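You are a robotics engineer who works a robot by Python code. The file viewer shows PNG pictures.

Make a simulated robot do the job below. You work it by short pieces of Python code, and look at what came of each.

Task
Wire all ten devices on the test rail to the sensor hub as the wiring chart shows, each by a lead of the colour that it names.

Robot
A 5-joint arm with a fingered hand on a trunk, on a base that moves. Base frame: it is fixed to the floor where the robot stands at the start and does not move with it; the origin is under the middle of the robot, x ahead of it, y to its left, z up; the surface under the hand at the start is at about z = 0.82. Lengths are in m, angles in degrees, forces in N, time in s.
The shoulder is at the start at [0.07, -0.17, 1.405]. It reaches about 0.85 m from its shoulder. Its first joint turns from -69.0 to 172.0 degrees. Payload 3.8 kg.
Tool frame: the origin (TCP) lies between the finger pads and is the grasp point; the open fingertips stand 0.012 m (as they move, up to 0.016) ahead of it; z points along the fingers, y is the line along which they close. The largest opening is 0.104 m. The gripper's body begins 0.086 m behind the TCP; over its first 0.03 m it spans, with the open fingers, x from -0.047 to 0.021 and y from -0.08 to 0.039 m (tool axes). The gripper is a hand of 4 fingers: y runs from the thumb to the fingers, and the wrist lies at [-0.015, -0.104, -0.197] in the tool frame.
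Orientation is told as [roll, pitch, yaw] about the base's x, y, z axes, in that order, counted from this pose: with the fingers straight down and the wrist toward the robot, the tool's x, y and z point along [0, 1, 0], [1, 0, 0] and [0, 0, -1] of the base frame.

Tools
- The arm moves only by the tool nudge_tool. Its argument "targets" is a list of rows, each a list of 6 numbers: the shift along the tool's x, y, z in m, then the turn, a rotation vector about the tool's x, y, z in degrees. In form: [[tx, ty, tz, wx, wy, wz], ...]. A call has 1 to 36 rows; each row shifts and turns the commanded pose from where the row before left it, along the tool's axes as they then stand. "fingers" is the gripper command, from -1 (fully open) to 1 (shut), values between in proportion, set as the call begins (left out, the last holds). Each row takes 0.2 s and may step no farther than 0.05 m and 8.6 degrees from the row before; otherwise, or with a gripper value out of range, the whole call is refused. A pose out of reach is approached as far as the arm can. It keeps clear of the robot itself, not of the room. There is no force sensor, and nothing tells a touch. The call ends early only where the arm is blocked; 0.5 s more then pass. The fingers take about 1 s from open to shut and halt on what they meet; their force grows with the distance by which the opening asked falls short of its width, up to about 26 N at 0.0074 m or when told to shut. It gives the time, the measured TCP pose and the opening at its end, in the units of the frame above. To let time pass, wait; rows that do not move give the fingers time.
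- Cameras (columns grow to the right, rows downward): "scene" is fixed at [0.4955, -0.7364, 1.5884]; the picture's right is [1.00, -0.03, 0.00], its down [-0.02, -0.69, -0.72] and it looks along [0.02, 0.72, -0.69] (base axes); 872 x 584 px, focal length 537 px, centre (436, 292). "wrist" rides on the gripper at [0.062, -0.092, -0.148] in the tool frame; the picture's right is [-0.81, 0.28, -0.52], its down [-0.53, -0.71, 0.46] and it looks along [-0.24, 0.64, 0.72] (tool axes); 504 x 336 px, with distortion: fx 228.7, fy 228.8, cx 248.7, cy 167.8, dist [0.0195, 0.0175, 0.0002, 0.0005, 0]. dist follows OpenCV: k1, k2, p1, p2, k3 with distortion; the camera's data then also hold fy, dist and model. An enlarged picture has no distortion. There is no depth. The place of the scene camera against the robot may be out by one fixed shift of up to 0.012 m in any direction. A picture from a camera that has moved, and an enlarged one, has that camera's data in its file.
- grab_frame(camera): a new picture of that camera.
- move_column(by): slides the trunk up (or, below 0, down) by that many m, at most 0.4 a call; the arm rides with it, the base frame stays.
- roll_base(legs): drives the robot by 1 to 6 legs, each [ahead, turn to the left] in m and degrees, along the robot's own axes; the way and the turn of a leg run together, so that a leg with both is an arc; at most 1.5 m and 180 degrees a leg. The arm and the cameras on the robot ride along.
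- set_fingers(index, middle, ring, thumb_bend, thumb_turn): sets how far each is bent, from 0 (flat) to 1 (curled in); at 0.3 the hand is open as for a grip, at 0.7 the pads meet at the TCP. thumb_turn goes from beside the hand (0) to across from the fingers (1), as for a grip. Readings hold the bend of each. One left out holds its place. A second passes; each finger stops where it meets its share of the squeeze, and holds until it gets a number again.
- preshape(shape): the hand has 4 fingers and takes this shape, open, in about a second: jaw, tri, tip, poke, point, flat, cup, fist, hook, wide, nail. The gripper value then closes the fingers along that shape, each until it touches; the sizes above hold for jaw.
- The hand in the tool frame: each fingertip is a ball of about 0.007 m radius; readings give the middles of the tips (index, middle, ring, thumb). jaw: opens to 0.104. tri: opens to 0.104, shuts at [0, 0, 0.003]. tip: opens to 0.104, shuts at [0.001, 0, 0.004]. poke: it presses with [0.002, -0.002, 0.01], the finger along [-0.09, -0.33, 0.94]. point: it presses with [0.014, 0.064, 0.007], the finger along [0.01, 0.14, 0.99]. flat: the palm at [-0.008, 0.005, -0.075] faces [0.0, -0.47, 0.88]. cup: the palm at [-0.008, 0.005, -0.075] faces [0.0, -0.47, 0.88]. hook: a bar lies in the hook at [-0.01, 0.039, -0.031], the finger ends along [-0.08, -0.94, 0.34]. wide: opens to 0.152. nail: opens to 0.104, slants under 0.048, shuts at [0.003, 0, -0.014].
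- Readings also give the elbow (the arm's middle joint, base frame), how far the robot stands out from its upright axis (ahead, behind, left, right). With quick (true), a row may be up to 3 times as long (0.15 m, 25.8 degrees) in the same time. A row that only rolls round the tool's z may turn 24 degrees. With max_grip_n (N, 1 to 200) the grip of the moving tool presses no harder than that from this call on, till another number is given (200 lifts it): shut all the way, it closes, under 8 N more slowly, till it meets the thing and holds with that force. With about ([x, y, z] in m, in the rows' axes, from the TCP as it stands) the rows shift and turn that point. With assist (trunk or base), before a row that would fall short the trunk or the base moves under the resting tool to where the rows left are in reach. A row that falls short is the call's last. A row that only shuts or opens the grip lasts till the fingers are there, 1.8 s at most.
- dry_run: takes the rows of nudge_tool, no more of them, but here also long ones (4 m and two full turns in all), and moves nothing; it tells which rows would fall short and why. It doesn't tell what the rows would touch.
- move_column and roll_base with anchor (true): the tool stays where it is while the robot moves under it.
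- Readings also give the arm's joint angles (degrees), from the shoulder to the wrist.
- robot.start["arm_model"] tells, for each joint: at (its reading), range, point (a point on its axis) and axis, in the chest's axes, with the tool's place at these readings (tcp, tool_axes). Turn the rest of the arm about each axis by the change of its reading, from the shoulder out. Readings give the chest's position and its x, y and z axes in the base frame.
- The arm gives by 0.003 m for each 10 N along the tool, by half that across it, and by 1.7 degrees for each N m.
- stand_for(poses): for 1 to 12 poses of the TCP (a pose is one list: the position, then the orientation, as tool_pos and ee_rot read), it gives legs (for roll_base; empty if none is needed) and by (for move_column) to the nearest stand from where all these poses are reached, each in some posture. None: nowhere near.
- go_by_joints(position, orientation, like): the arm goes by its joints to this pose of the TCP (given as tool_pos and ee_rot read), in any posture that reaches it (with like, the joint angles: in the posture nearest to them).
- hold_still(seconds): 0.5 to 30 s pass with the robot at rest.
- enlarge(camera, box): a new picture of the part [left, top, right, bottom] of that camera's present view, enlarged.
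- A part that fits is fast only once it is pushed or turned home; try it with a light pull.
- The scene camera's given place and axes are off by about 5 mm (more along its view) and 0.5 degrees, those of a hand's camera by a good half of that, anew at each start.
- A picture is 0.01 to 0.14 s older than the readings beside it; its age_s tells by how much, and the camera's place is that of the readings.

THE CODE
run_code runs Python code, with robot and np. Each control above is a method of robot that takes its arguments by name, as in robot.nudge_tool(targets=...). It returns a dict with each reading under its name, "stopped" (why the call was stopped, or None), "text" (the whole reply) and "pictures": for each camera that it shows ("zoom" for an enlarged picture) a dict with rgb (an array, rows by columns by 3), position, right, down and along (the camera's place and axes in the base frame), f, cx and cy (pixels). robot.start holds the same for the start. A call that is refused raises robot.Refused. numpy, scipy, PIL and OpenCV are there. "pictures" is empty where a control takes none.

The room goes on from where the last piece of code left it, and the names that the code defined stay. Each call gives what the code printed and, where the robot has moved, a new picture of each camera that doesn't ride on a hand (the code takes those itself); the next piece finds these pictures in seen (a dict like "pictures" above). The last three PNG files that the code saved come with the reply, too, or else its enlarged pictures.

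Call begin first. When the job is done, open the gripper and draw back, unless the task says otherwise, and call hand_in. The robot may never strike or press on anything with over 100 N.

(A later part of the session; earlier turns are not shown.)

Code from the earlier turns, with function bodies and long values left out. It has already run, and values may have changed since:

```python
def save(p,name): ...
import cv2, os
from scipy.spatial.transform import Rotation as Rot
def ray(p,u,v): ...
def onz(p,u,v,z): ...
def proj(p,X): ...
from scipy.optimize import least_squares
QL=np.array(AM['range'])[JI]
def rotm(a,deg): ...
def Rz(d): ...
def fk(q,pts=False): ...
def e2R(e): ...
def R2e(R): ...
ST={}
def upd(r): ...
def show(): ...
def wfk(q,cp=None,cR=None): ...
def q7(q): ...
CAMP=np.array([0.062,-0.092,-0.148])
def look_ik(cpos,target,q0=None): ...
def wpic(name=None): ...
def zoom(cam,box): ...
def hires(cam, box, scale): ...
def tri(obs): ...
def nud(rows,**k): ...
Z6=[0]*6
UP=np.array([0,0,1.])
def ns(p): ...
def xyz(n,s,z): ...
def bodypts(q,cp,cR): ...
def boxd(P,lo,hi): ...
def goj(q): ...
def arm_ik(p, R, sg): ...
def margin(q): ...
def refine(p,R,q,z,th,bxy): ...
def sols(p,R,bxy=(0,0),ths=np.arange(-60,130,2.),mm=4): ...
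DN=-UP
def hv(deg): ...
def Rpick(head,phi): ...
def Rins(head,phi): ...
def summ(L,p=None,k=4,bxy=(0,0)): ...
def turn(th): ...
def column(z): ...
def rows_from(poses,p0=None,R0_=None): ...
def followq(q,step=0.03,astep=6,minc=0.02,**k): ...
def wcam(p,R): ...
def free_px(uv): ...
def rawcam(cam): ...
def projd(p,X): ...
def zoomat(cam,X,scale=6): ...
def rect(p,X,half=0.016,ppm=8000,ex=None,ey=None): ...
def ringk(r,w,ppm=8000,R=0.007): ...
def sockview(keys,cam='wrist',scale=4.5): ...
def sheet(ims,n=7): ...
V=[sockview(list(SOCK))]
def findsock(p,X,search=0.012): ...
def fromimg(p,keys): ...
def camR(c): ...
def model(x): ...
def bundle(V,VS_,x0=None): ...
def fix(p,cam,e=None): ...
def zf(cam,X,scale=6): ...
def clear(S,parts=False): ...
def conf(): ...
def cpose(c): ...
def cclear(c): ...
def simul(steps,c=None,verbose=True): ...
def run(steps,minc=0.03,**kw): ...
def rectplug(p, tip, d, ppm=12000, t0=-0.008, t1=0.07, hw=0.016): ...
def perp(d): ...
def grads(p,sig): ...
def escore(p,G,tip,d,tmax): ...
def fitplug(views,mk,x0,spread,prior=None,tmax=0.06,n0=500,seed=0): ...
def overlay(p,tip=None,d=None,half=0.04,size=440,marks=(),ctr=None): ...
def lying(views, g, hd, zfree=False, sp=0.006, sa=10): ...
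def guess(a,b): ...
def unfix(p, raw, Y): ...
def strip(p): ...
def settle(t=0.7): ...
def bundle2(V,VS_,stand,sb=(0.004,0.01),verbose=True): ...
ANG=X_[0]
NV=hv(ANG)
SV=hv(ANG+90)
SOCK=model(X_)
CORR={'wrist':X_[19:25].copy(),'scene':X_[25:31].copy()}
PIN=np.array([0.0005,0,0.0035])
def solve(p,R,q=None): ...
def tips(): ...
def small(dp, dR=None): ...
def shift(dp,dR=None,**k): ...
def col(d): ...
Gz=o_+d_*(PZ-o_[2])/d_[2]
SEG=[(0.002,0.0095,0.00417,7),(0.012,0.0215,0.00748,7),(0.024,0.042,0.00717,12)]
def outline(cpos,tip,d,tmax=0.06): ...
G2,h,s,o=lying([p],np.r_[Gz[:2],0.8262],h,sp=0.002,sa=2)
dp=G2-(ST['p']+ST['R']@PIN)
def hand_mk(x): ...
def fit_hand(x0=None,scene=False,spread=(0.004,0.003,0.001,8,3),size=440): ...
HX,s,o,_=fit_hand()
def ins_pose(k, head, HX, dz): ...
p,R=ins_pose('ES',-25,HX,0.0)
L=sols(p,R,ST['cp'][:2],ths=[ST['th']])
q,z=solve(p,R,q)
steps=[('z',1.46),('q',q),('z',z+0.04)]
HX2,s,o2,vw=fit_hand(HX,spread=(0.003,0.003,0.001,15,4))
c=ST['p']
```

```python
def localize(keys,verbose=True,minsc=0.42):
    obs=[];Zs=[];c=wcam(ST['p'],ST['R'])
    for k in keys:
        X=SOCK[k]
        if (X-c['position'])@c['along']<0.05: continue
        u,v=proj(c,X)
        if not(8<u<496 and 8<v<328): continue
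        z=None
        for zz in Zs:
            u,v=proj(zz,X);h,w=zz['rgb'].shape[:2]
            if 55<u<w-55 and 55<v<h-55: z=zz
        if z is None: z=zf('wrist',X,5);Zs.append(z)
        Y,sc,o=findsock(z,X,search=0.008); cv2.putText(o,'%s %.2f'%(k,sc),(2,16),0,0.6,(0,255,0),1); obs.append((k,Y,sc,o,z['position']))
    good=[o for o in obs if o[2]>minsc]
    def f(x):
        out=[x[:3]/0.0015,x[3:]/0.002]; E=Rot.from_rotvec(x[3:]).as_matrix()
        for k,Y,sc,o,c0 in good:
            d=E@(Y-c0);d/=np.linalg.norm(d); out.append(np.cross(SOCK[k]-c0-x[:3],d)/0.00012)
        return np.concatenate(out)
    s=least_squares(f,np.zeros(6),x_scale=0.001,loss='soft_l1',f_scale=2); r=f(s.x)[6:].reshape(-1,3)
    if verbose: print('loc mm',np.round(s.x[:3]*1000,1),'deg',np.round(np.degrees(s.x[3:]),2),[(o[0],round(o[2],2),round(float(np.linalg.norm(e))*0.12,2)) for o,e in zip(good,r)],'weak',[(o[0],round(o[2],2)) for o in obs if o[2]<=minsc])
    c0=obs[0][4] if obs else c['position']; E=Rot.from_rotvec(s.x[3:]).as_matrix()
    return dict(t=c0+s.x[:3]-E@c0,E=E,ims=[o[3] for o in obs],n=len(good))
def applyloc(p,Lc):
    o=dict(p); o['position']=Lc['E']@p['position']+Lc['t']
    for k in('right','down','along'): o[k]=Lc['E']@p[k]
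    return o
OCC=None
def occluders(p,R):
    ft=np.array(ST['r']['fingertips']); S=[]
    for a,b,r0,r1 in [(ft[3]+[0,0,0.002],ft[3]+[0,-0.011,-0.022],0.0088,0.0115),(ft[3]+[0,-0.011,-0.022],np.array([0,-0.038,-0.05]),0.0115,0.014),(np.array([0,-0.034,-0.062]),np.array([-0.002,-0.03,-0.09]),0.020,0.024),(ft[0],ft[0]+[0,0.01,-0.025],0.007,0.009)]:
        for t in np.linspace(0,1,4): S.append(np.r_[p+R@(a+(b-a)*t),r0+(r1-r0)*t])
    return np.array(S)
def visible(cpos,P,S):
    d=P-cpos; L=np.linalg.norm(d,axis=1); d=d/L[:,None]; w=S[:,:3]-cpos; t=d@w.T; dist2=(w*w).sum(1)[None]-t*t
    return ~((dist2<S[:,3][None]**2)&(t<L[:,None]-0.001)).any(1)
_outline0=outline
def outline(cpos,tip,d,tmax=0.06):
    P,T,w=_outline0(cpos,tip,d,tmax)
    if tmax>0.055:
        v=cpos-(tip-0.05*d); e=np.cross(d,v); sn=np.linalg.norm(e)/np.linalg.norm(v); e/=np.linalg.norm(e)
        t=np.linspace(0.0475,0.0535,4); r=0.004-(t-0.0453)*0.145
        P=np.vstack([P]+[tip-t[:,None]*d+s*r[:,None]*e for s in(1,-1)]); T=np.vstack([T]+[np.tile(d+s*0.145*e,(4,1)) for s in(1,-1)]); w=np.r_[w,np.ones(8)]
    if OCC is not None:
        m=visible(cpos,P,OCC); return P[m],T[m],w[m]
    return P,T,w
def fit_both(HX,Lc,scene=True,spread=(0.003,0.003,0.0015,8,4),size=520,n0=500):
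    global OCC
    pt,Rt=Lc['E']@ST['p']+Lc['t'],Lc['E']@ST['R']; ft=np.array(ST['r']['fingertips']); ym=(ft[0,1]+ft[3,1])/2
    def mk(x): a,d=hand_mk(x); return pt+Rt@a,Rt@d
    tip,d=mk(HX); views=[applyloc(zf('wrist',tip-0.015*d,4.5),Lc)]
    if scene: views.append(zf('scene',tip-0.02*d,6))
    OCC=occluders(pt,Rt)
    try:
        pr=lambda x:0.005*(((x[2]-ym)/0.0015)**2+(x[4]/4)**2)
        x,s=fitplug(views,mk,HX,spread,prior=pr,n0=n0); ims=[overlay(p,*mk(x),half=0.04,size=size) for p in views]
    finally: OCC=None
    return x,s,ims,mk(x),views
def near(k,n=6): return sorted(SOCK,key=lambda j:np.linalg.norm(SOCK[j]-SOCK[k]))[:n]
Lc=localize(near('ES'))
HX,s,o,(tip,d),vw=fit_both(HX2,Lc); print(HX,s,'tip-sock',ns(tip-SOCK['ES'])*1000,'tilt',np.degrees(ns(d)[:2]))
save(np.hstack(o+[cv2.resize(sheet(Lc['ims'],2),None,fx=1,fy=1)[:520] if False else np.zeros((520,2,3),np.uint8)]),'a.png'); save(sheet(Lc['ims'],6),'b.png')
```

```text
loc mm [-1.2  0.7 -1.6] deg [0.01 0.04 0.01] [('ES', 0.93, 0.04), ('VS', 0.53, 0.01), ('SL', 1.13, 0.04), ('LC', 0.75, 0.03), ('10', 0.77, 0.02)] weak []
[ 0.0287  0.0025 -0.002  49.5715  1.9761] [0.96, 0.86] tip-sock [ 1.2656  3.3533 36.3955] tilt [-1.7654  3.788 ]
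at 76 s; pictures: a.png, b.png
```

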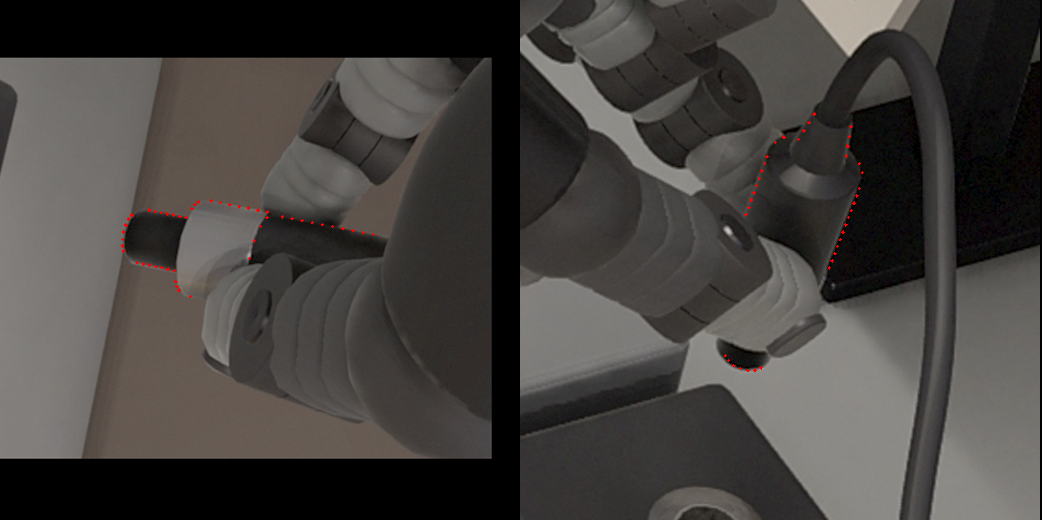

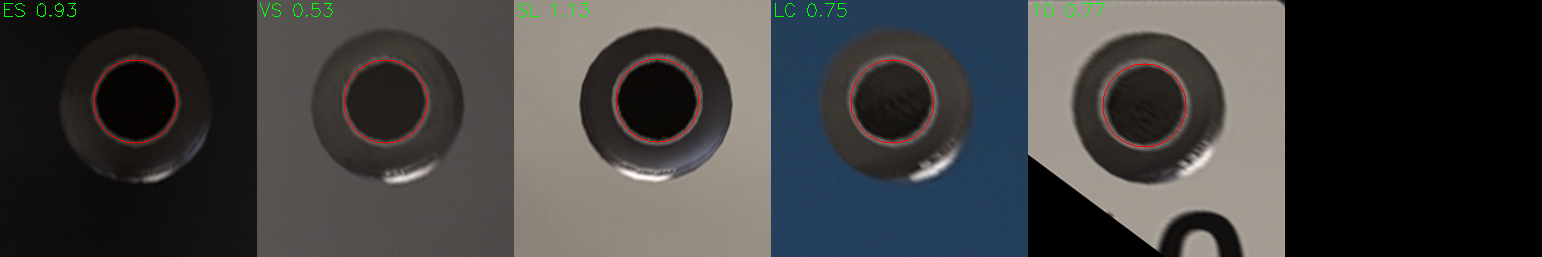

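```python
def correct(HX,tip,d,goal,dgoal=DN,zw=1.0):
    a,dt=hand_mk(HX); q0=ST['q'].copy(); p0,R0_=wfk(q0); t0=p0+R0_@a; d0=R0_@dt
    ax=np.cross(d,dgoal); E=Rot.from_rotvec(ax).as_matrix(); tg=t0+(goal-tip); dg=E@d0
    def f(x):
        p,R=wfk(x[:5]); return np.r_[(p+R@a+UP*x[5]-tg)/1e-5,(R@dt-dg)/1e-3,(x[:5]-q0)/3,zw*(x[5]-(goal-tip)[2])/0.004]
    s=least_squares(f,np.r_[q0,0],x_scale=[1]*5+[0.01],bounds=(np.r_[QL[:,0]+1,-0.2],np.r_[QL[:,1]-1,0.2])); q,dz=s.x[:5],s.x[5]
    n=max(1,int(np.ceil(np.abs(q-q0).max()/2.5)))
    rows=rows_from([wfk(q0+(q-q0)*t) for t in np.linspace(0,1,n+1)[1:]],p0,R0_)
    armdz=(goal-tip)[2]-dz
    if dz>0.0002: col(dz)
    nud(rows)
    if dz<-0.0002: col(dz)
    settle(0.5); return np.round(q-q0,1),round(dz*1000,1)
def measure(k,scene=True,spread=(0.0015,0.0015,0.001,3,2),size=440,n0=200,keys=None,quiet=False):
    global HX,TIP,DIR,LC
    LC=localize(near(k) if keys is None else keys,verbose=not quiet); HX,s,o,(TIP,DIR),vw=fit_both(HX,LC,scene,spread,size,n0)
    print('HX',np.round(HX*[1000,1000,1000,1,1],1),s,'| tip-sock n,s,z',np.round(ns(TIP-SOCK[k])*1000,1),'tilt',np.round(np.degrees(ns(DIR)[:2]),1),'open',ST['r']['opening'])
    return o
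print(correct(HX,tip,d,SOCK['ES']+UP*0.005)); o=measure('ES')
print(correct(HX,TIP,DIR,SOCK['ES']+UP*0.003)); o+=measure('ES'); show()
save(np.hstack(o),'a.png')
```

```text
(array([ 0.1, -1.1, -1.1,  2.6, -6.9]), np.float64(-27.6))
loc mm [ 0.1  1.8 -1.1] deg [-0.02  0.01  0.01] [('ES', 0.66, 0.05), ('VS', 0.49, 0.04), ('SL', 1.03, 0.02), ('LC', 0.54, 0.01), ('10', 0.54, 0.02)] weak []
HX [26.3  2.6 -3.5 48.1  1.6] [0.94, 0.93] | tip-sock n,s,z [-0.6 -0.5  6.4] tilt [ 1.1 -0.6] open 0.0069
(array([-0.7,  1.2,  1.2, -2.1,  3.1]), np.float64(-7.1))
loc mm [-0.8  0.7  0.3] deg [0.   0.   0.02] [('ES', 0.51, 0.04), ('VS', 0.47, 0.05), ('SL', 0.98, 0.02), ('LC', 0.53, 0.04), ('10', 0.56, 0.01)] weak []
HX [28.   3.1 -1.4 47.5  1.9] [1.0, 0.8] | tip-sock n,s,z [ 0.9 -0.3  3. ] tilt [ 0.6 -0.1] open 0.0069
t 80.8 p [0.7494, -0.0965, 0.9182] e [-48.1, 1.7, 86.4] q [-30.7  69.4  74.5   7.1  11.2] chest [-0.0, -0.0011, 1.3491] th 50.21 open 0.0069
at 81 s; pictures: scene, a.png
```

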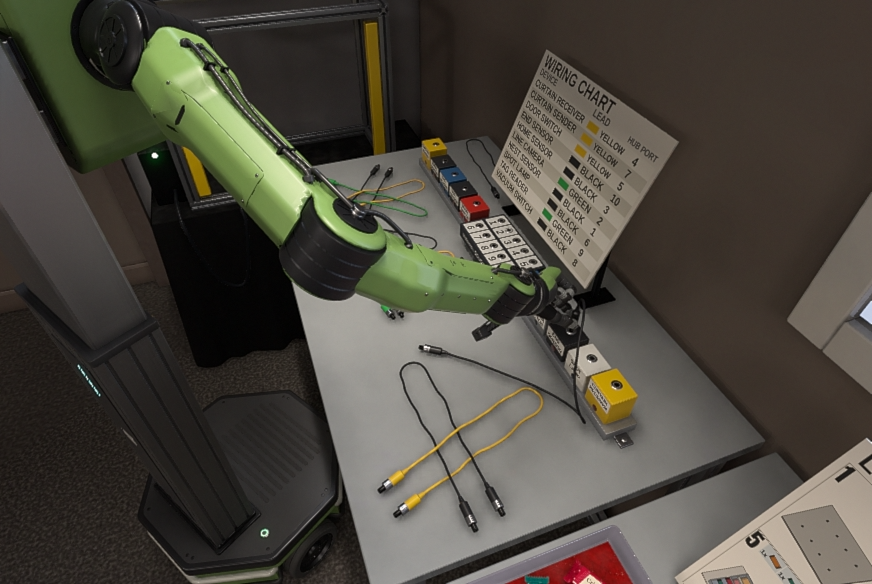

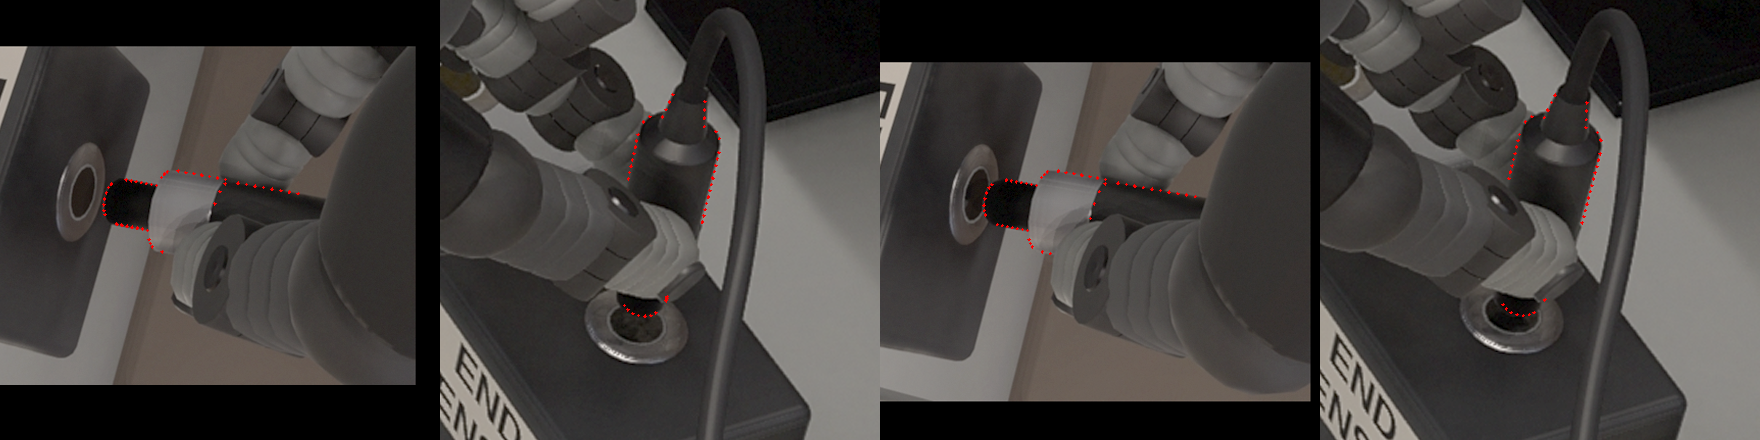

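```python
rec=[v[0] for v in V if v and 'R' in v[0]]
_t=np.array([o['R'].T@(o['cam']['position']-o['p']) for o in rec]); print(_t, _t.mean(0))
CAMRT=Rot.from_matrix([o['R'].T@camR(o['cam']) for o in rec]).mean().as_matrix(); print(CAMRT.T)
def tool_from_cam(p):
    # p: corrected wrist picture -> tool pose in the same frame
    e=CORR['wrist']; Rc=camR(p)@Rot.from_rotvec(e[3:]).as_matrix().T; pos=p['position']-Rc@e[:3]; R=Rc@CAMRT.T; return pos-R@CAMP,R
def fit_both(HX,Lc,scene=True,spread=(0.003,0.003,0.0015,8,4),size=520,n0=500):
    global OCC,PT_,RT_
    a,d=hand_mk(HX); c=ST['p']+ST['R']@(a-0.015*d); views=[applyloc(zf('wrist',c,4.5),Lc)]
    pt,Rt=PT_,RT_=tool_from_cam(views[0]); ft=np.array(ST['r']['fingertips']); ym=(ft[0,1]+ft[3,1])/2
    def mk(x): a,d=hand_mk(x); return pt+Rt@a,Rt@d
    tip,d=mk(HX)
    if scene: views.append(zf('scene',tip-0.02*d,6))
    OCC=occluders(pt,Rt); ZCUT[0]=ZCUT[1]
    try:
        pr=lambda x:0.005*(((x[2]-ym)/0.0015)**2+(x[4]/4)**2)
        x,s=fitplug(views,mk,HX,spread,prior=pr,n0=n0); ims=[overlay(p,*mk(x),half=0.04,size=size) for p in views]
    finally: OCC=None; ZCUT[0]=None
    return x,s,ims,mk(x),views
ZCUT=[None,None]
_outline1=outline
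def outline(cpos,tip,d,tmax=0.06):
    P,T,w=_outline1(cpos,tip,d,tmax)
    if ZCUT[0] is not None: m=P[:,2]>ZCUT[0]; return P[m],T[m],w[m]
    return P,T,w
ZCUT[1]=SOCK['ES'][2]
o=measure('ES',quiet=True)
print(correct(HX,TIP,DIR,SOCK['ES']+UP*0.002,zw=3)); measure('ES',quiet=True)
col(-0.006); settle(0.5); o=measure('ES',quiet=True); print(PT_[2])
col(-0.005); settle(0.5); o+=measure('ES',quiet=True); print(PT_[2]); show()
save(np.hstack(o),'a.png')
```

```text
[[ 0.0616 -0.092  -0.1478]
 [ 0.0627 -0.0931 -0.1476]
 [ 0.0609 -0.0919 -0.1468]
 [ 0.0639 -0.0896 -0.1476]
 [ 0.0629 -0.0919 -0.147 ]
 [ 0.0613 -0.0934 -0.1486]] [ 0.0622 -0.092  -0.1476]
[[-0.8103  0.2753 -0.5173]
 [-0.5327 -0.7139  0.4545]
 [-0.2442  0.6439  0.7251]]
HX [27.1  2.9 -1.3 47.9  2. ] [0.92, 0.85] | tip-sock n,s,z [ 0.8 -0.3  3.1] tilt [0.5 0.2] open 0.0069
(array([-0.4,  0.4,  0.9, -1.6,  1. ]), np.float64(-1.5))
HX [28.4  3.   0.  50.4 -3.7] [0.68, 1.11] | tip-sock n,s,z [-2.  -1.1  0.1] tilt [-4.7 -4.3] open 0.0077
HX [26.5  3.5 -0.5 48.5 -2.4] [0.62, 0.84] | tip-sock n,s,z [-0.1 -0.3 -3.4] tilt [-2.5 -3.8] open 0.0073
0.9107282395054195
HX [24.1  4.9 -0.3 48.7 -1.6] [0.56, 0.92] | tip-sock n,s,z [ 0.5  0.  -5. ] tilt [-2.1 -3. ] open 0.0049
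0.9067575541114921
t 85.2 p [0.7465, -0.0948, 0.9081] e [-47.8, 2.0, 85.4] q [-31.1  69.8  75.7   5.2  12.2] chest [0.0001, 0.0009, 1.3375] th 50.20 open 0.0049
at 85 s; pictures: scene, a.png
```

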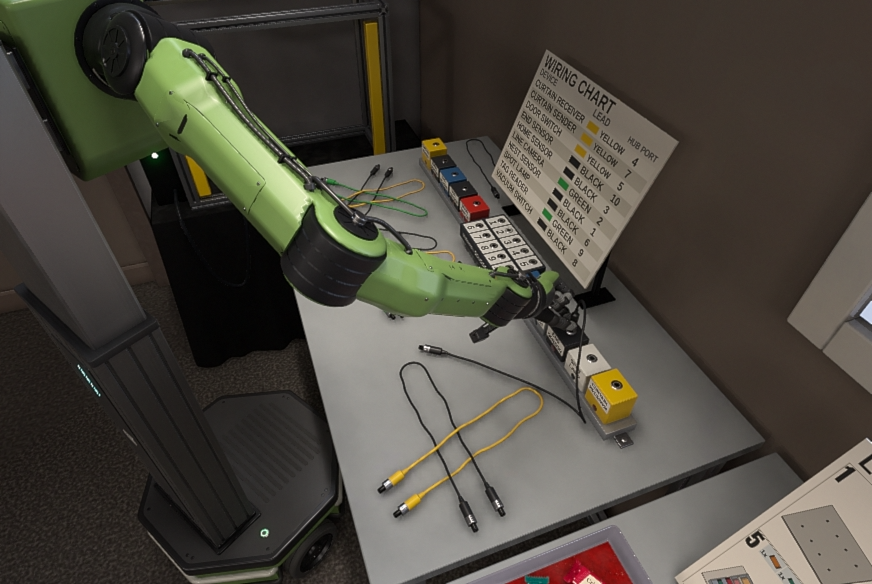

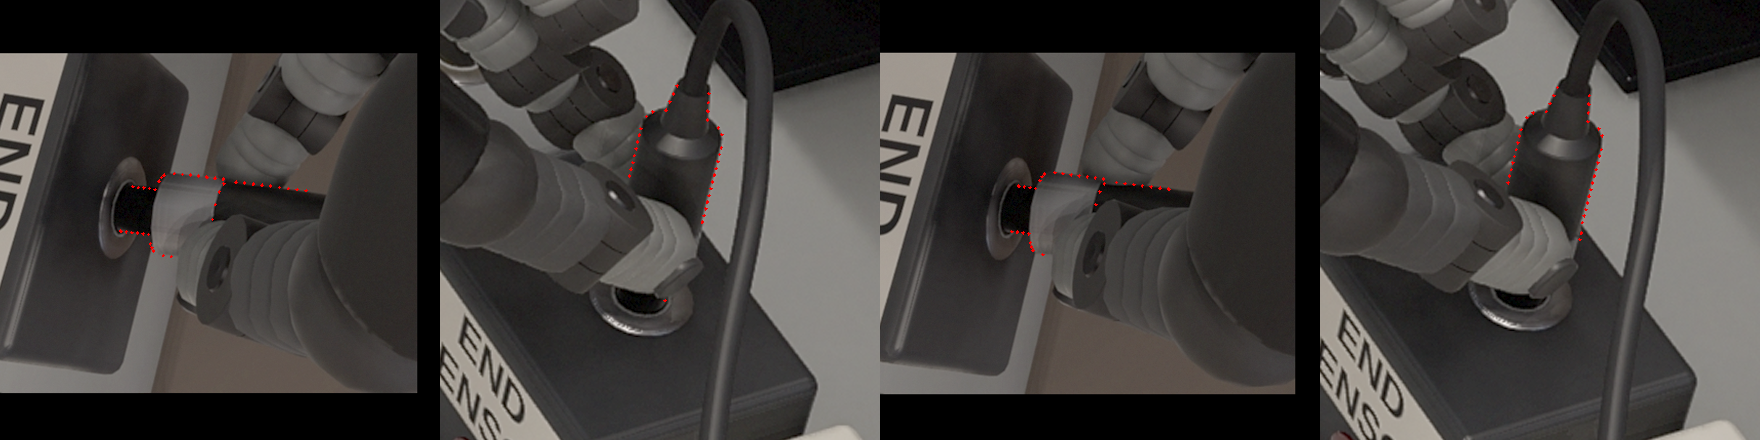

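```python
print(ST['r']['fingertips'])
def tr(dp):
    # pure small shift by one row; the arm is left to absorb it
    return nud([np.r_[ST['R'].T@np.array(dp,float),0,0,0]])
tr(xyz(-0.001,-0.0014,0)); settle(0.5); o=measure('ES',quiet=True); print(ns(PT_),ST['r']['fingertips'])
col(-0.003); settle(0.5); o=measure('ES',quiet=True); print(ns(PT_),ST['r']['fingertips'])
col(-0.003); settle(0.5); o+=measure('ES',quiet=True); print(ns(PT_),ST['r']['fingertips']); show()
save(np.hstack(o),'a.png')
```

```text
[[0.0007, 0.0093, 0.0052], [-0.0079, -0.0022, -0.0586], [-0.0248, -0.0043, -0.065], [-0.0009, -0.0122, 0.0016]]
HX [24.1  4.7 -0.4 49.3 -0.2] [0.51, 0.88] | tip-sock n,s,z [ 0.  -0.  -5.2] tilt [-2.2 -1.6] open 0.0049
[ 0.6775 -0.329   0.9065] [[0.0007, 0.0093, 0.0052], [-0.0079, -0.0022, -0.0586], [-0.0248, -0.0043, -0.065], [-0.0009, -0.0122, 0.0016]]
HX [24.4  4.3 -0.5 48.   0.8] [0.41, 0.86] | tip-sock n,s,z [ 0.7  0.1 -6.9] tilt [-0.5 -1.2] open 0.0052
[ 0.6778 -0.3291  0.9051] [[0.0007, 0.0093, 0.0052], [-0.0079, -0.0022, -0.0586], [-0.0248, -0.0043, -0.065], [0.0006, -0.0108, 0.002]]
HX [18.   2.6 -2.4 51.8  4. ] [0.0, 0.39] | tip-sock n,s,z [-4.7  3.3 -4. ] tilt [-3.   3.4] open 0.0038
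[ 0.6755 -0.3264  0.9016] [[0.0022, 0.0026, 0.0036], [-0.0079, -0.0022, -0.0586], [-0.0248, -0.0043, -0.065], [0.0079, -0.0073, 0.0006]]
t 88.6 p [0.7447, -0.0938, 0.9032] e [-47.7, 2.0, 85.5] q [-31.5  70.2  76.1   5.   12.7] chest [-0.0039, -0.0001, 1.3298] th 50.21 open 0.0038
at 89 s; pictures: scene, a.png
```

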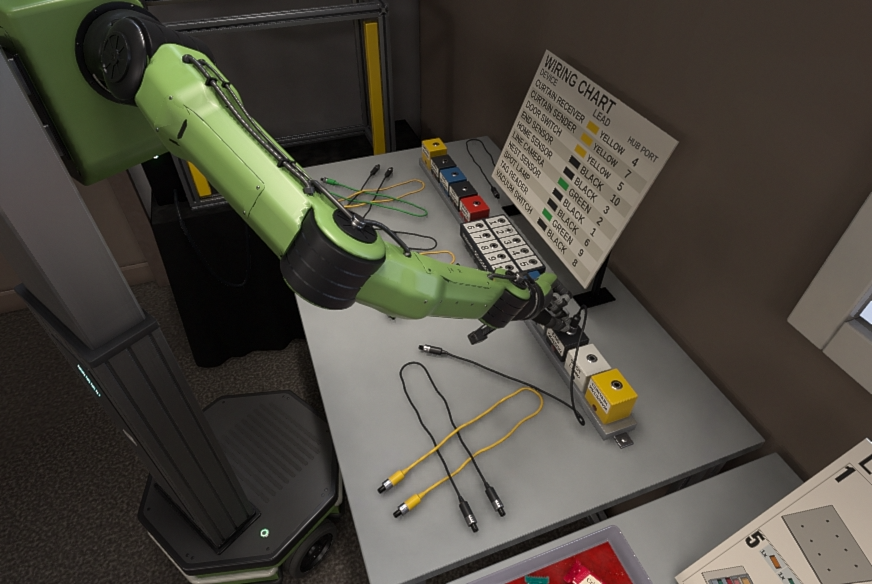

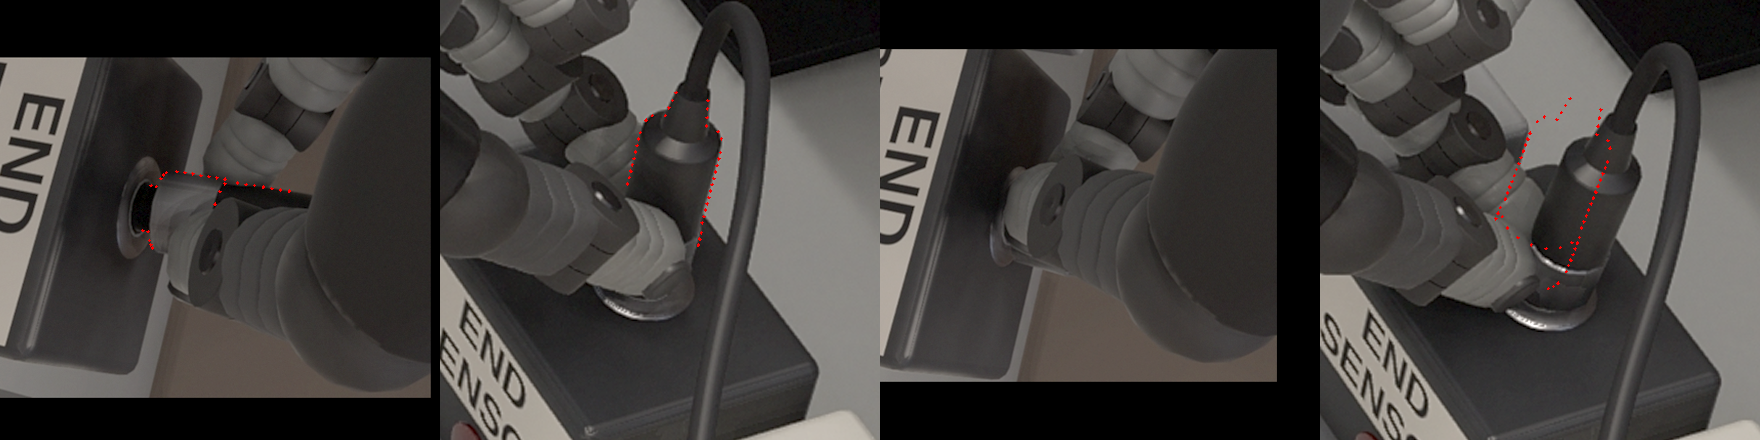

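```python
def hdir(): z=ST['R'][:,2]; h=np.r_[z[:2],0]; return h/np.linalg.norm(h)
shift(-hdir()*0.008+UP*0.006); nud([Z6]*3,fingers=0.42); settle()
def fit_free(k,Lc=None,z0=-0.009,wrist=True,scene=True,size=440,occ=True,spread=(0.004,6,6)):
    global OCC
    X=SOCK[k]; views=[]
    if wrist: Lc=localize(near(k),verbose=False) if Lc is None else Lc; views.append(applyloc(zf('wrist',X+UP*0.018,4),Lc)); pt,Rt=tool_from_cam(views[0])
    else: pt,Rt=ST['p'],ST['R']
    if scene: views.append(zf('scene',X+UP*0.02,6))
    def mk(x):
        d=DN+np.radians(x[1])*NV+np.radians(x[2])*SV; d/=np.linalg.norm(d); return X+x[3]*NV+x[4]*SV-d*x[0],d
    OCC=occluders(pt,Rt) if occ else None; ZCUT[0]=X[2]+0.0003
    try:
        x,s=fitplug(views,mk,[z0,0,0,0,0],list(spread)+[0.0005,0.0005],prior=lambda x:0.01*((x[3]/0.0005)**2+(x[4]/0.0005)**2),n0=300); ims=[overlay(p,*mk(x),half=0.04,size=size) for p in views]
    finally: OCC=None; ZCUT[0]=None
    print(k,'depth mm %.1f tilt n %.1f s %.1f off'%(-x[0]*1000,x[1],x[2]),np.round(x[3:]*1000,1),s); return x,ims,mk(x)
x,o,_=fit_free('ES',size=600); save(np.hstack(o),'a.png'); show()
```

```text
ES depth mm 8.4 tilt n -2.5 s 2.3 off [ 0.3 -0.3] [0.54, 1.19]
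t 92.3 p [0.741, -0.0967, 0.9086] e [-47.7, 2.1, 85.4] q [-31.   68.4  75.7   5.   10.7] chest [-0.0006, 0.0004, 1.3467] th 50.21 open 0.0273
at 92 s; pictures: scene, a.png
```

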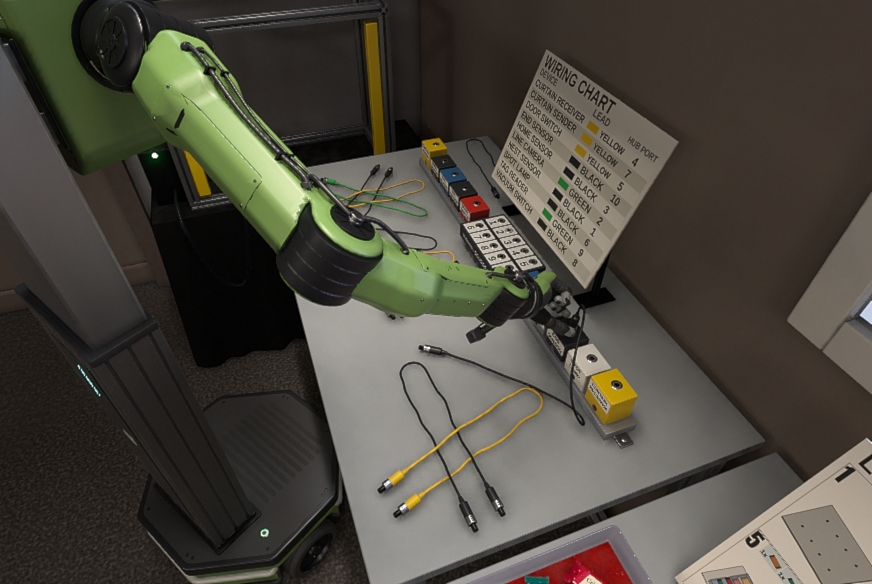

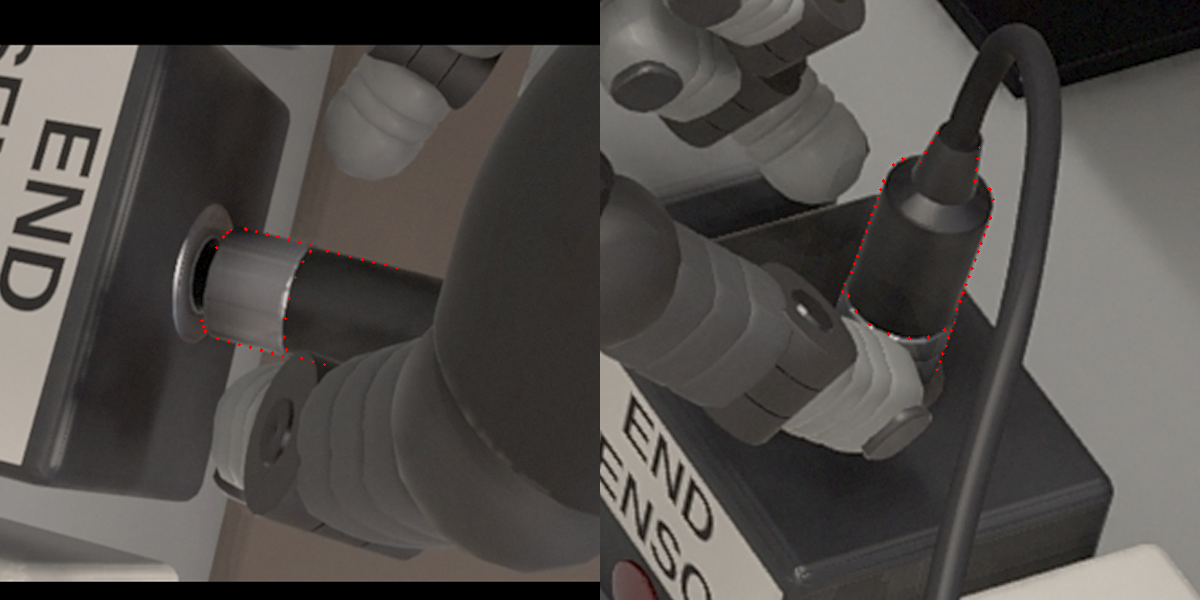

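```python
def toolnow(k):
    Lc=localize(near(k),verbose=False); p=applyloc(fix(rawcam('wrist'),'wrist'),Lc); return tool_from_cam(p)
def regrasp(k,tip,d,t=0.037,w=-0.0015,y=-0.001):
    global HX
    pt,Rt=toolnow(k); phi=np.degrees(np.arctan2((Rt.T@d)[0],(Rt.T@d)[2])); HX=np.array([t,w,y,phi,np.degrees(np.arcsin((Rt.T@d)[1]))]); a,dt=hand_mk(HX)
    dp=tip-(pt+Rt@a); print('regrasp shift',np.round(ns(dp)*1000,1)); shift(dp); settle(0.5)
    pt,Rt=toolnow(k); dp=tip-(pt+Rt@a); print(' left',np.round(ns(dp)*1000,1))
    if np.linalg.norm(dp)>0.0008: shift(dp)
    nud([Z6],fingers=1,max_grip_n=200); settle(0.5)
tip,d=_
regrasp('ES',tip,d); o=measure('ES',quiet=True,spread=(0.002,0.002,0.002,3,3)); print(ns(PT_),ST['r']['fingertips'])
for i in range(3):
    col(-0.002); settle(0.5); o2=measure('ES',quiet=True); print(ns(PT_),ST['r']['fingertips'])
save(np.hstack(o+o2),'a.png')
```

```text
regrasp shift [11.8 -5.1  8.9]
 left [0.5 0.8 0. ]
HX [38.1 -8.   2.3 47.6 -4.8] [0.73, 0.35] | tip-sock n,s,z [-1.9 -1.  -9.6] tilt [-2.4 -6.5] open 0.0047
[ 0.6869 -0.3337  0.916 ] [[0.0008, 0.006, 0.0029], [-0.0078, -0.0029, -0.0571], [-0.0253, -0.0051, -0.0639], [-0.0008, -0.0053, 0.0014]]
HX [37.6 -9.3  2.6 46.6 -5.9] [0.78, 0.31] | tip-sock n,s,z [-1.8 -1.2 -9.7] tilt [-1.9 -7.8] open 0.0044
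[ 0.6876 -0.334   0.9155] [[0.0016, 0.006, 0.0029], [-0.0082, -0.002, -0.0597], [-0.0251, -0.0038, -0.0656], [-0.0016, -0.0053, 0.002]]
HX [ 36.4 -10.2   1.8  45.1  -5.3] [0.77, 0.34] | tip-sock n,s,z [-1.5 -1.3 -9.4] tilt [-0.3 -7.9] open 0.004
[ 0.6881 -0.3337  0.9149] [[0.0016, 0.006, 0.0029], [-0.0082, -0.002, -0.0597], [-0.0251, -0.0038, -0.0656], [-0.0026, -0.0048, 0.0011]]
HX [ 35.5 -10.7   1.6  44.4  -5.4] [0.81, 0.3] | tip-sock n,s,z [-1.2 -1.4 -9.4] tilt [ 0.2 -8.2] open 0.0039
[ 0.6885 -0.3337  0.914 ] [[0.002, 0.0054, 0.0039], [-0.0082, -0.002, -0.0597], [-0.0251, -0.0038, -0.0656], [-0.003, -0.0041, 0.0008]]
at 101 s; pictures: scene, a.png
```

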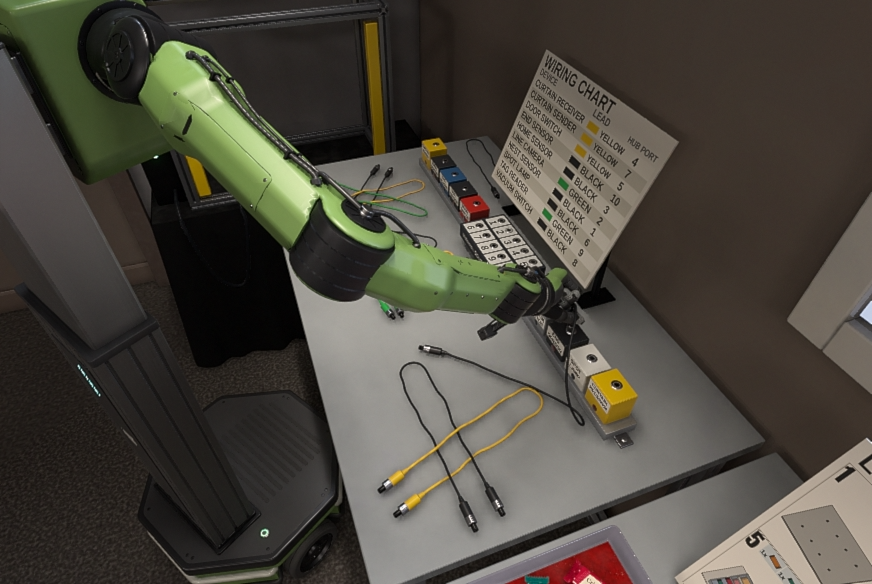

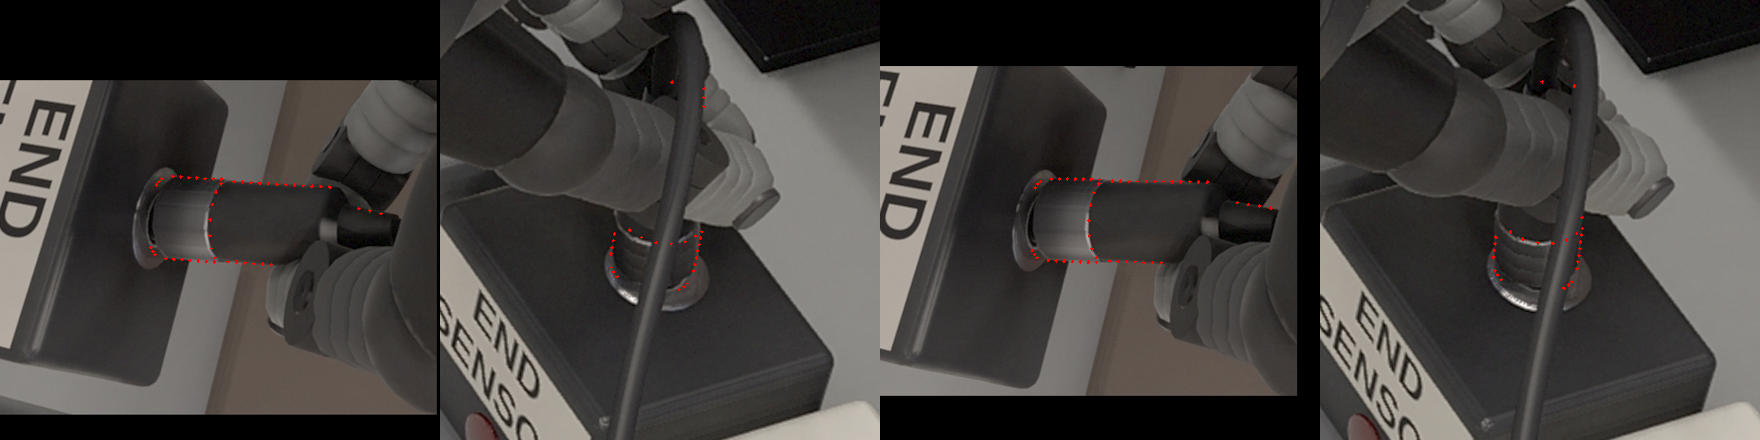

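```python
col(0.005); nud([Z6]*3,fingers=0.42); settle(); x,o,_=fit_free('ES',size=600,spread=(0.003,9,9)); show(); print(ns(toolnow('ES')[0]))
save(np.hstack(o),'a.png')
```

```text
ES depth mm 8.2 tilt n 2.5 s -2.6 off [-0.1  0.2] [0.98, 0.5]
t 103.4 p [0.7546, -0.0971, 0.9166] e [-47.7, 2.2, 85.5] q [-31.7  71.7  75.4   5.6  14.1] chest [0.0007, -0.0012, 1.3369] th 50.21 open 0.0294
[ 0.6844 -0.3324  0.9146]
at 103 s; pictures: scene, a.png
```

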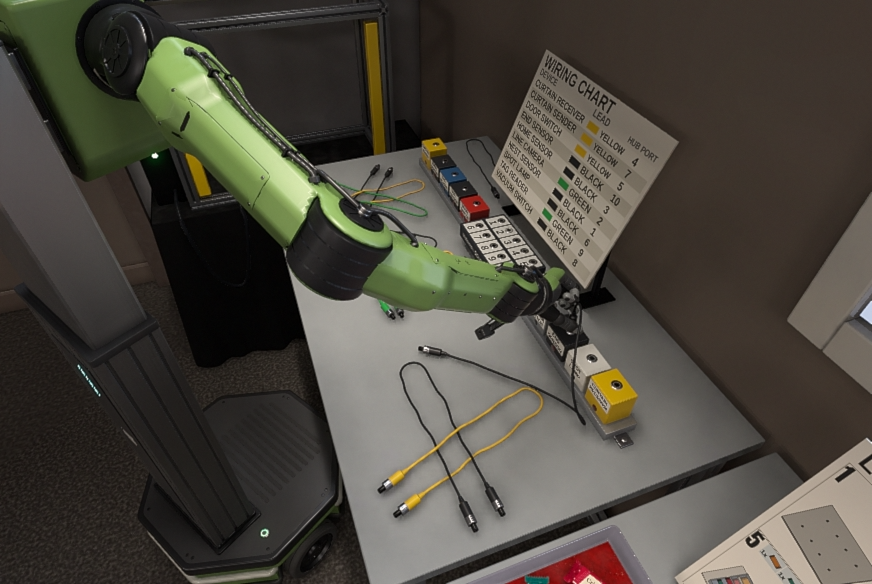

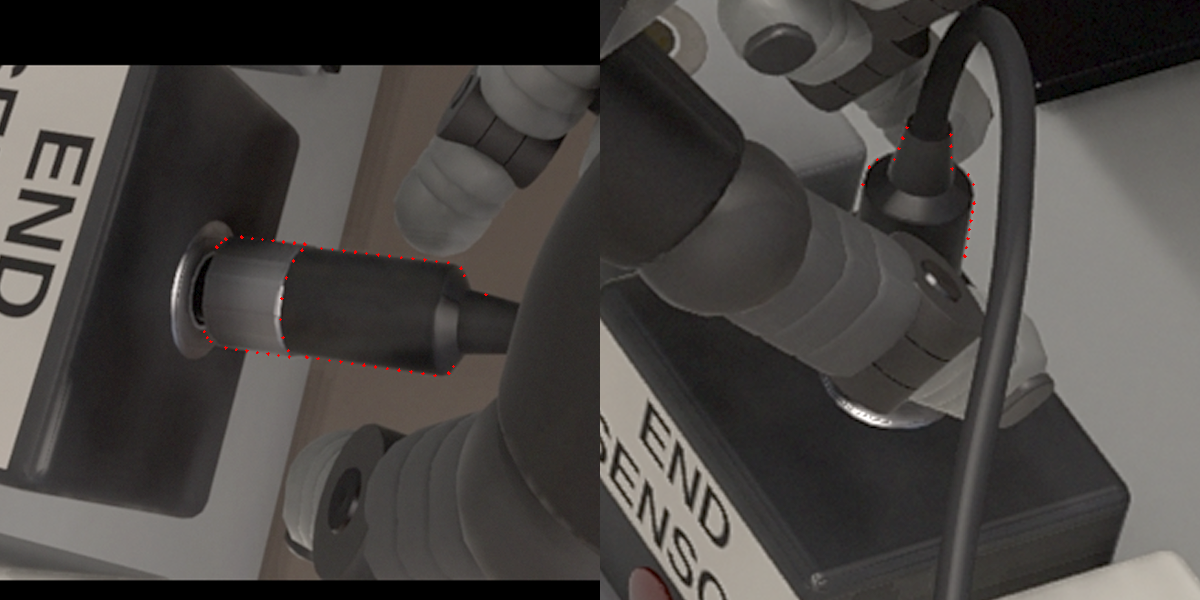

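```python
shift(-hdir()*0.022+UP*0.012); nud([Z6]*3,fingers=0.62); settle()
Lc=localize(near('ES'),verbose=False); pw=applyloc(zf('wrist',ST['p']+ST['R']@np.array([0,0,-0.005]),3.5),Lc); pt,Rt=tool_from_cam(pw); ps=zf('scene',pt,6)
ft=np.array(ST['r']['fingertips']); print(ft,ST['r']['opening'])
def circ(p,c,r):
    v=c-p['position']; a,b=perp(v/np.linalg.norm(v)); t=np.linspace(0,2*np.pi,24)[:,None]; return np.vstack([c+r*(np.cos(t)*a+np.sin(t)*b),c])
ims=[overlay(p,ctr=pt+Rt@np.array([0,0,-0.01]),half=0.045,size=800,marks=[circ(p,pt+Rt@ft[i],0.007) for i in(0,3)]) for p in(pw,ps)]
save(np.hstack(ims),'a.png')
```

```text
[[ 0.0002  0.0162  0.004 ]
 [-0.0099 -0.0034 -0.0463]
 [-0.0253 -0.0063 -0.055 ]
 [ 0.0001 -0.0178  0.0029]] 0.0195
at 107 s; pictures: scene, a.png
```

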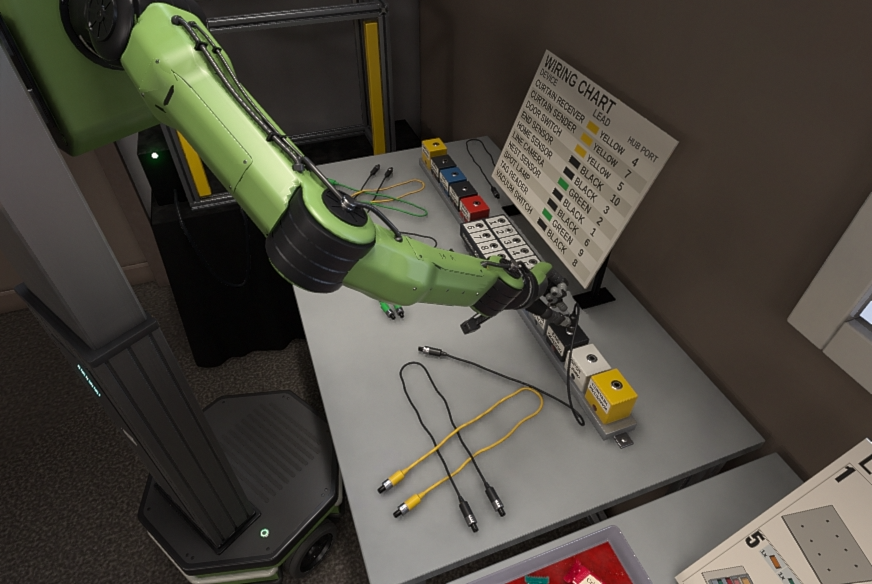

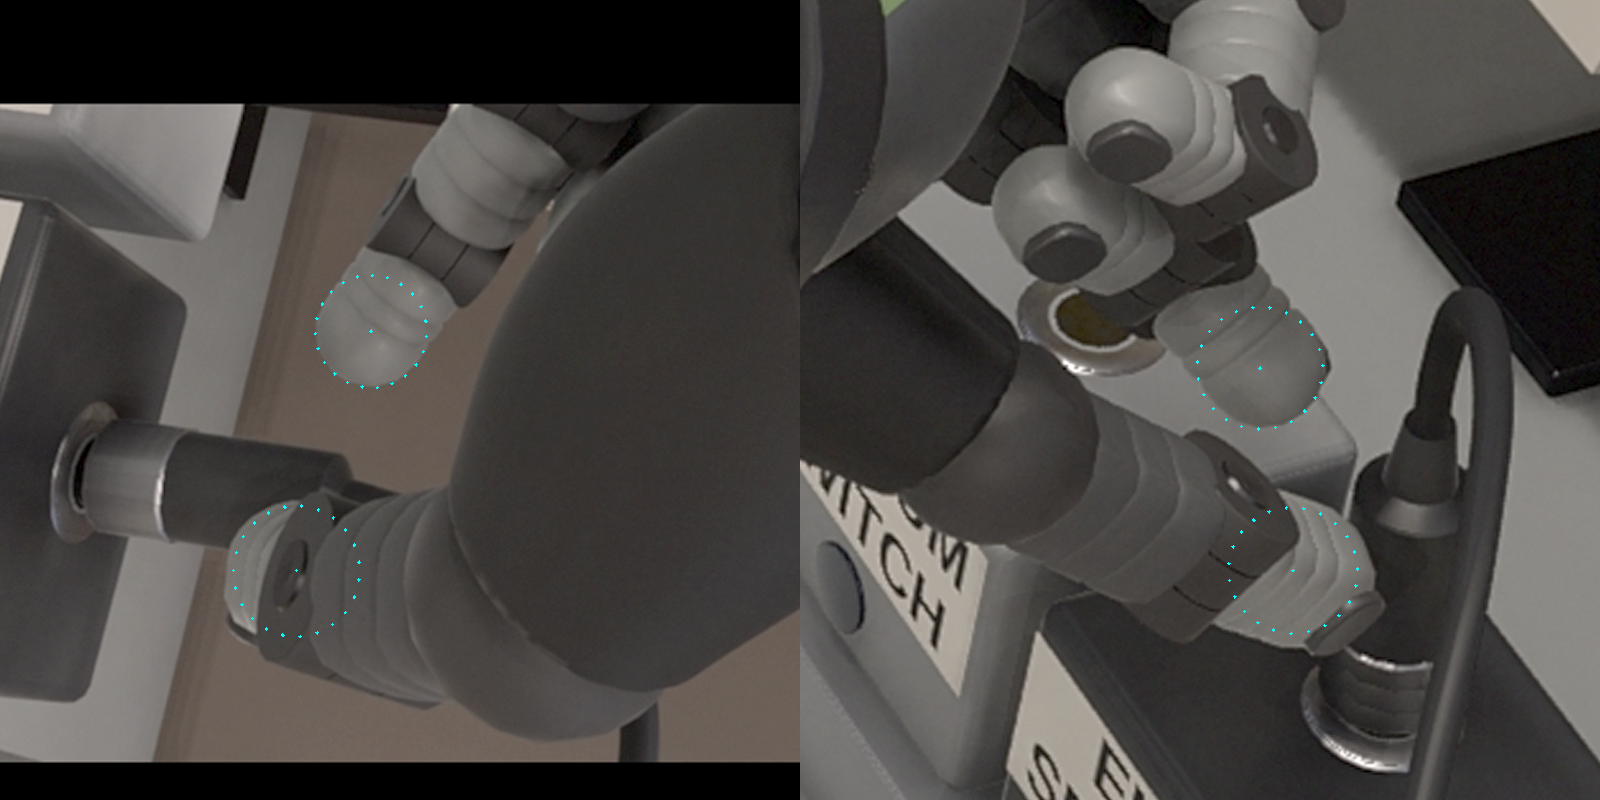

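```python
nud([Z6]*2,fingers=0.42); settle(0.5)
def regrasp(k,tip,d,t=0.033,w=0.0012,y=-0.0005,force=200):
    global HX
    pt,Rt=toolnow(k); phi=np.degrees(np.arctan2((Rt.T@d)[0],(Rt.T@d)[2])); HX=np.array([t,w,y,phi,np.degrees(np.arcsin((Rt.T@d)[1]))]); a,dt=hand_mk(HX)
    for i in range(3):
        dp=tip-(pt+Rt@a); print(' regrasp shift',np.round(ns(dp)*1000,1))
        if np.linalg.norm(dp)<0.0007: break
        if np.linalg.norm(dp)<0.0015: tr(dp)
        else: shift(dp)
        settle(0.5); pt,Rt=toolnow(k)
    nud([Z6],fingers=1,max_grip_n=force); settle(0.5)
regrasp('ES',*_,force=6); o=measure('ES',quiet=True); print(ns(PT_),np.array(ST['r']['fingertips'])[[0,3]].ravel())
for i in range(3):
    col(0.0015); settle(0.5); o2=measure('ES',quiet=True); print(ns(PT_),np.array(ST['r']['fingertips'])[[0,3]].ravel())
save(np.hstack(o+o2),'a.png')
```

```text
regrasp shift [ 14.8  -6.4 -13.5]
 regrasp shift [ 1.1 -1.5  0.7]
 regrasp shift [-0.5  0.8  0.1]
HX [32.9  1.7 -0.4 43.3  1.9] [0.61, 0.31] | tip-sock n,s,z [ 1.6  0.  -8.4] tilt [ 3.9 -2. ] open 0.0108
[ 0.6787 -0.3296  0.9119] [ 0.0013  0.011   0.0039 -0.0004 -0.014   0.0023]
HX [33.3  1.  -0.4 44.1  1.6] [0.62, 0.34] | tip-sock n,s,z [ 0.9 -0.1 -8.2] tilt [ 2.9 -1.9] open 0.0108
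[ 0.6792 -0.33    0.9125] [ 0.0013  0.011   0.0039 -0.0004 -0.014   0.0023]
HX [34.5  1.1 -0.7 43.9  2.7] [0.64, 0.3] | tip-sock n,s,z [ 1.2 -0.  -8.1] tilt [ 3.6 -1. ] open 0.0107
[ 0.679  -0.3302  0.9139] [ 0.0009  0.0125  0.0039  0.0013 -0.0144  0.0029]
HX [36.1  1.5 -0.9 45.   2.1] [0.63, 0.32] | tip-sock n,s,z [ 0.6 -0.1 -8. ] tilt [ 2.4 -1.1] open 0.0101
[ 0.6787 -0.3298  0.9155] [ 0.0011  0.0116  0.0032  0.0013 -0.0144  0.0029]
at 120 s; pictures: scene, a.png
```

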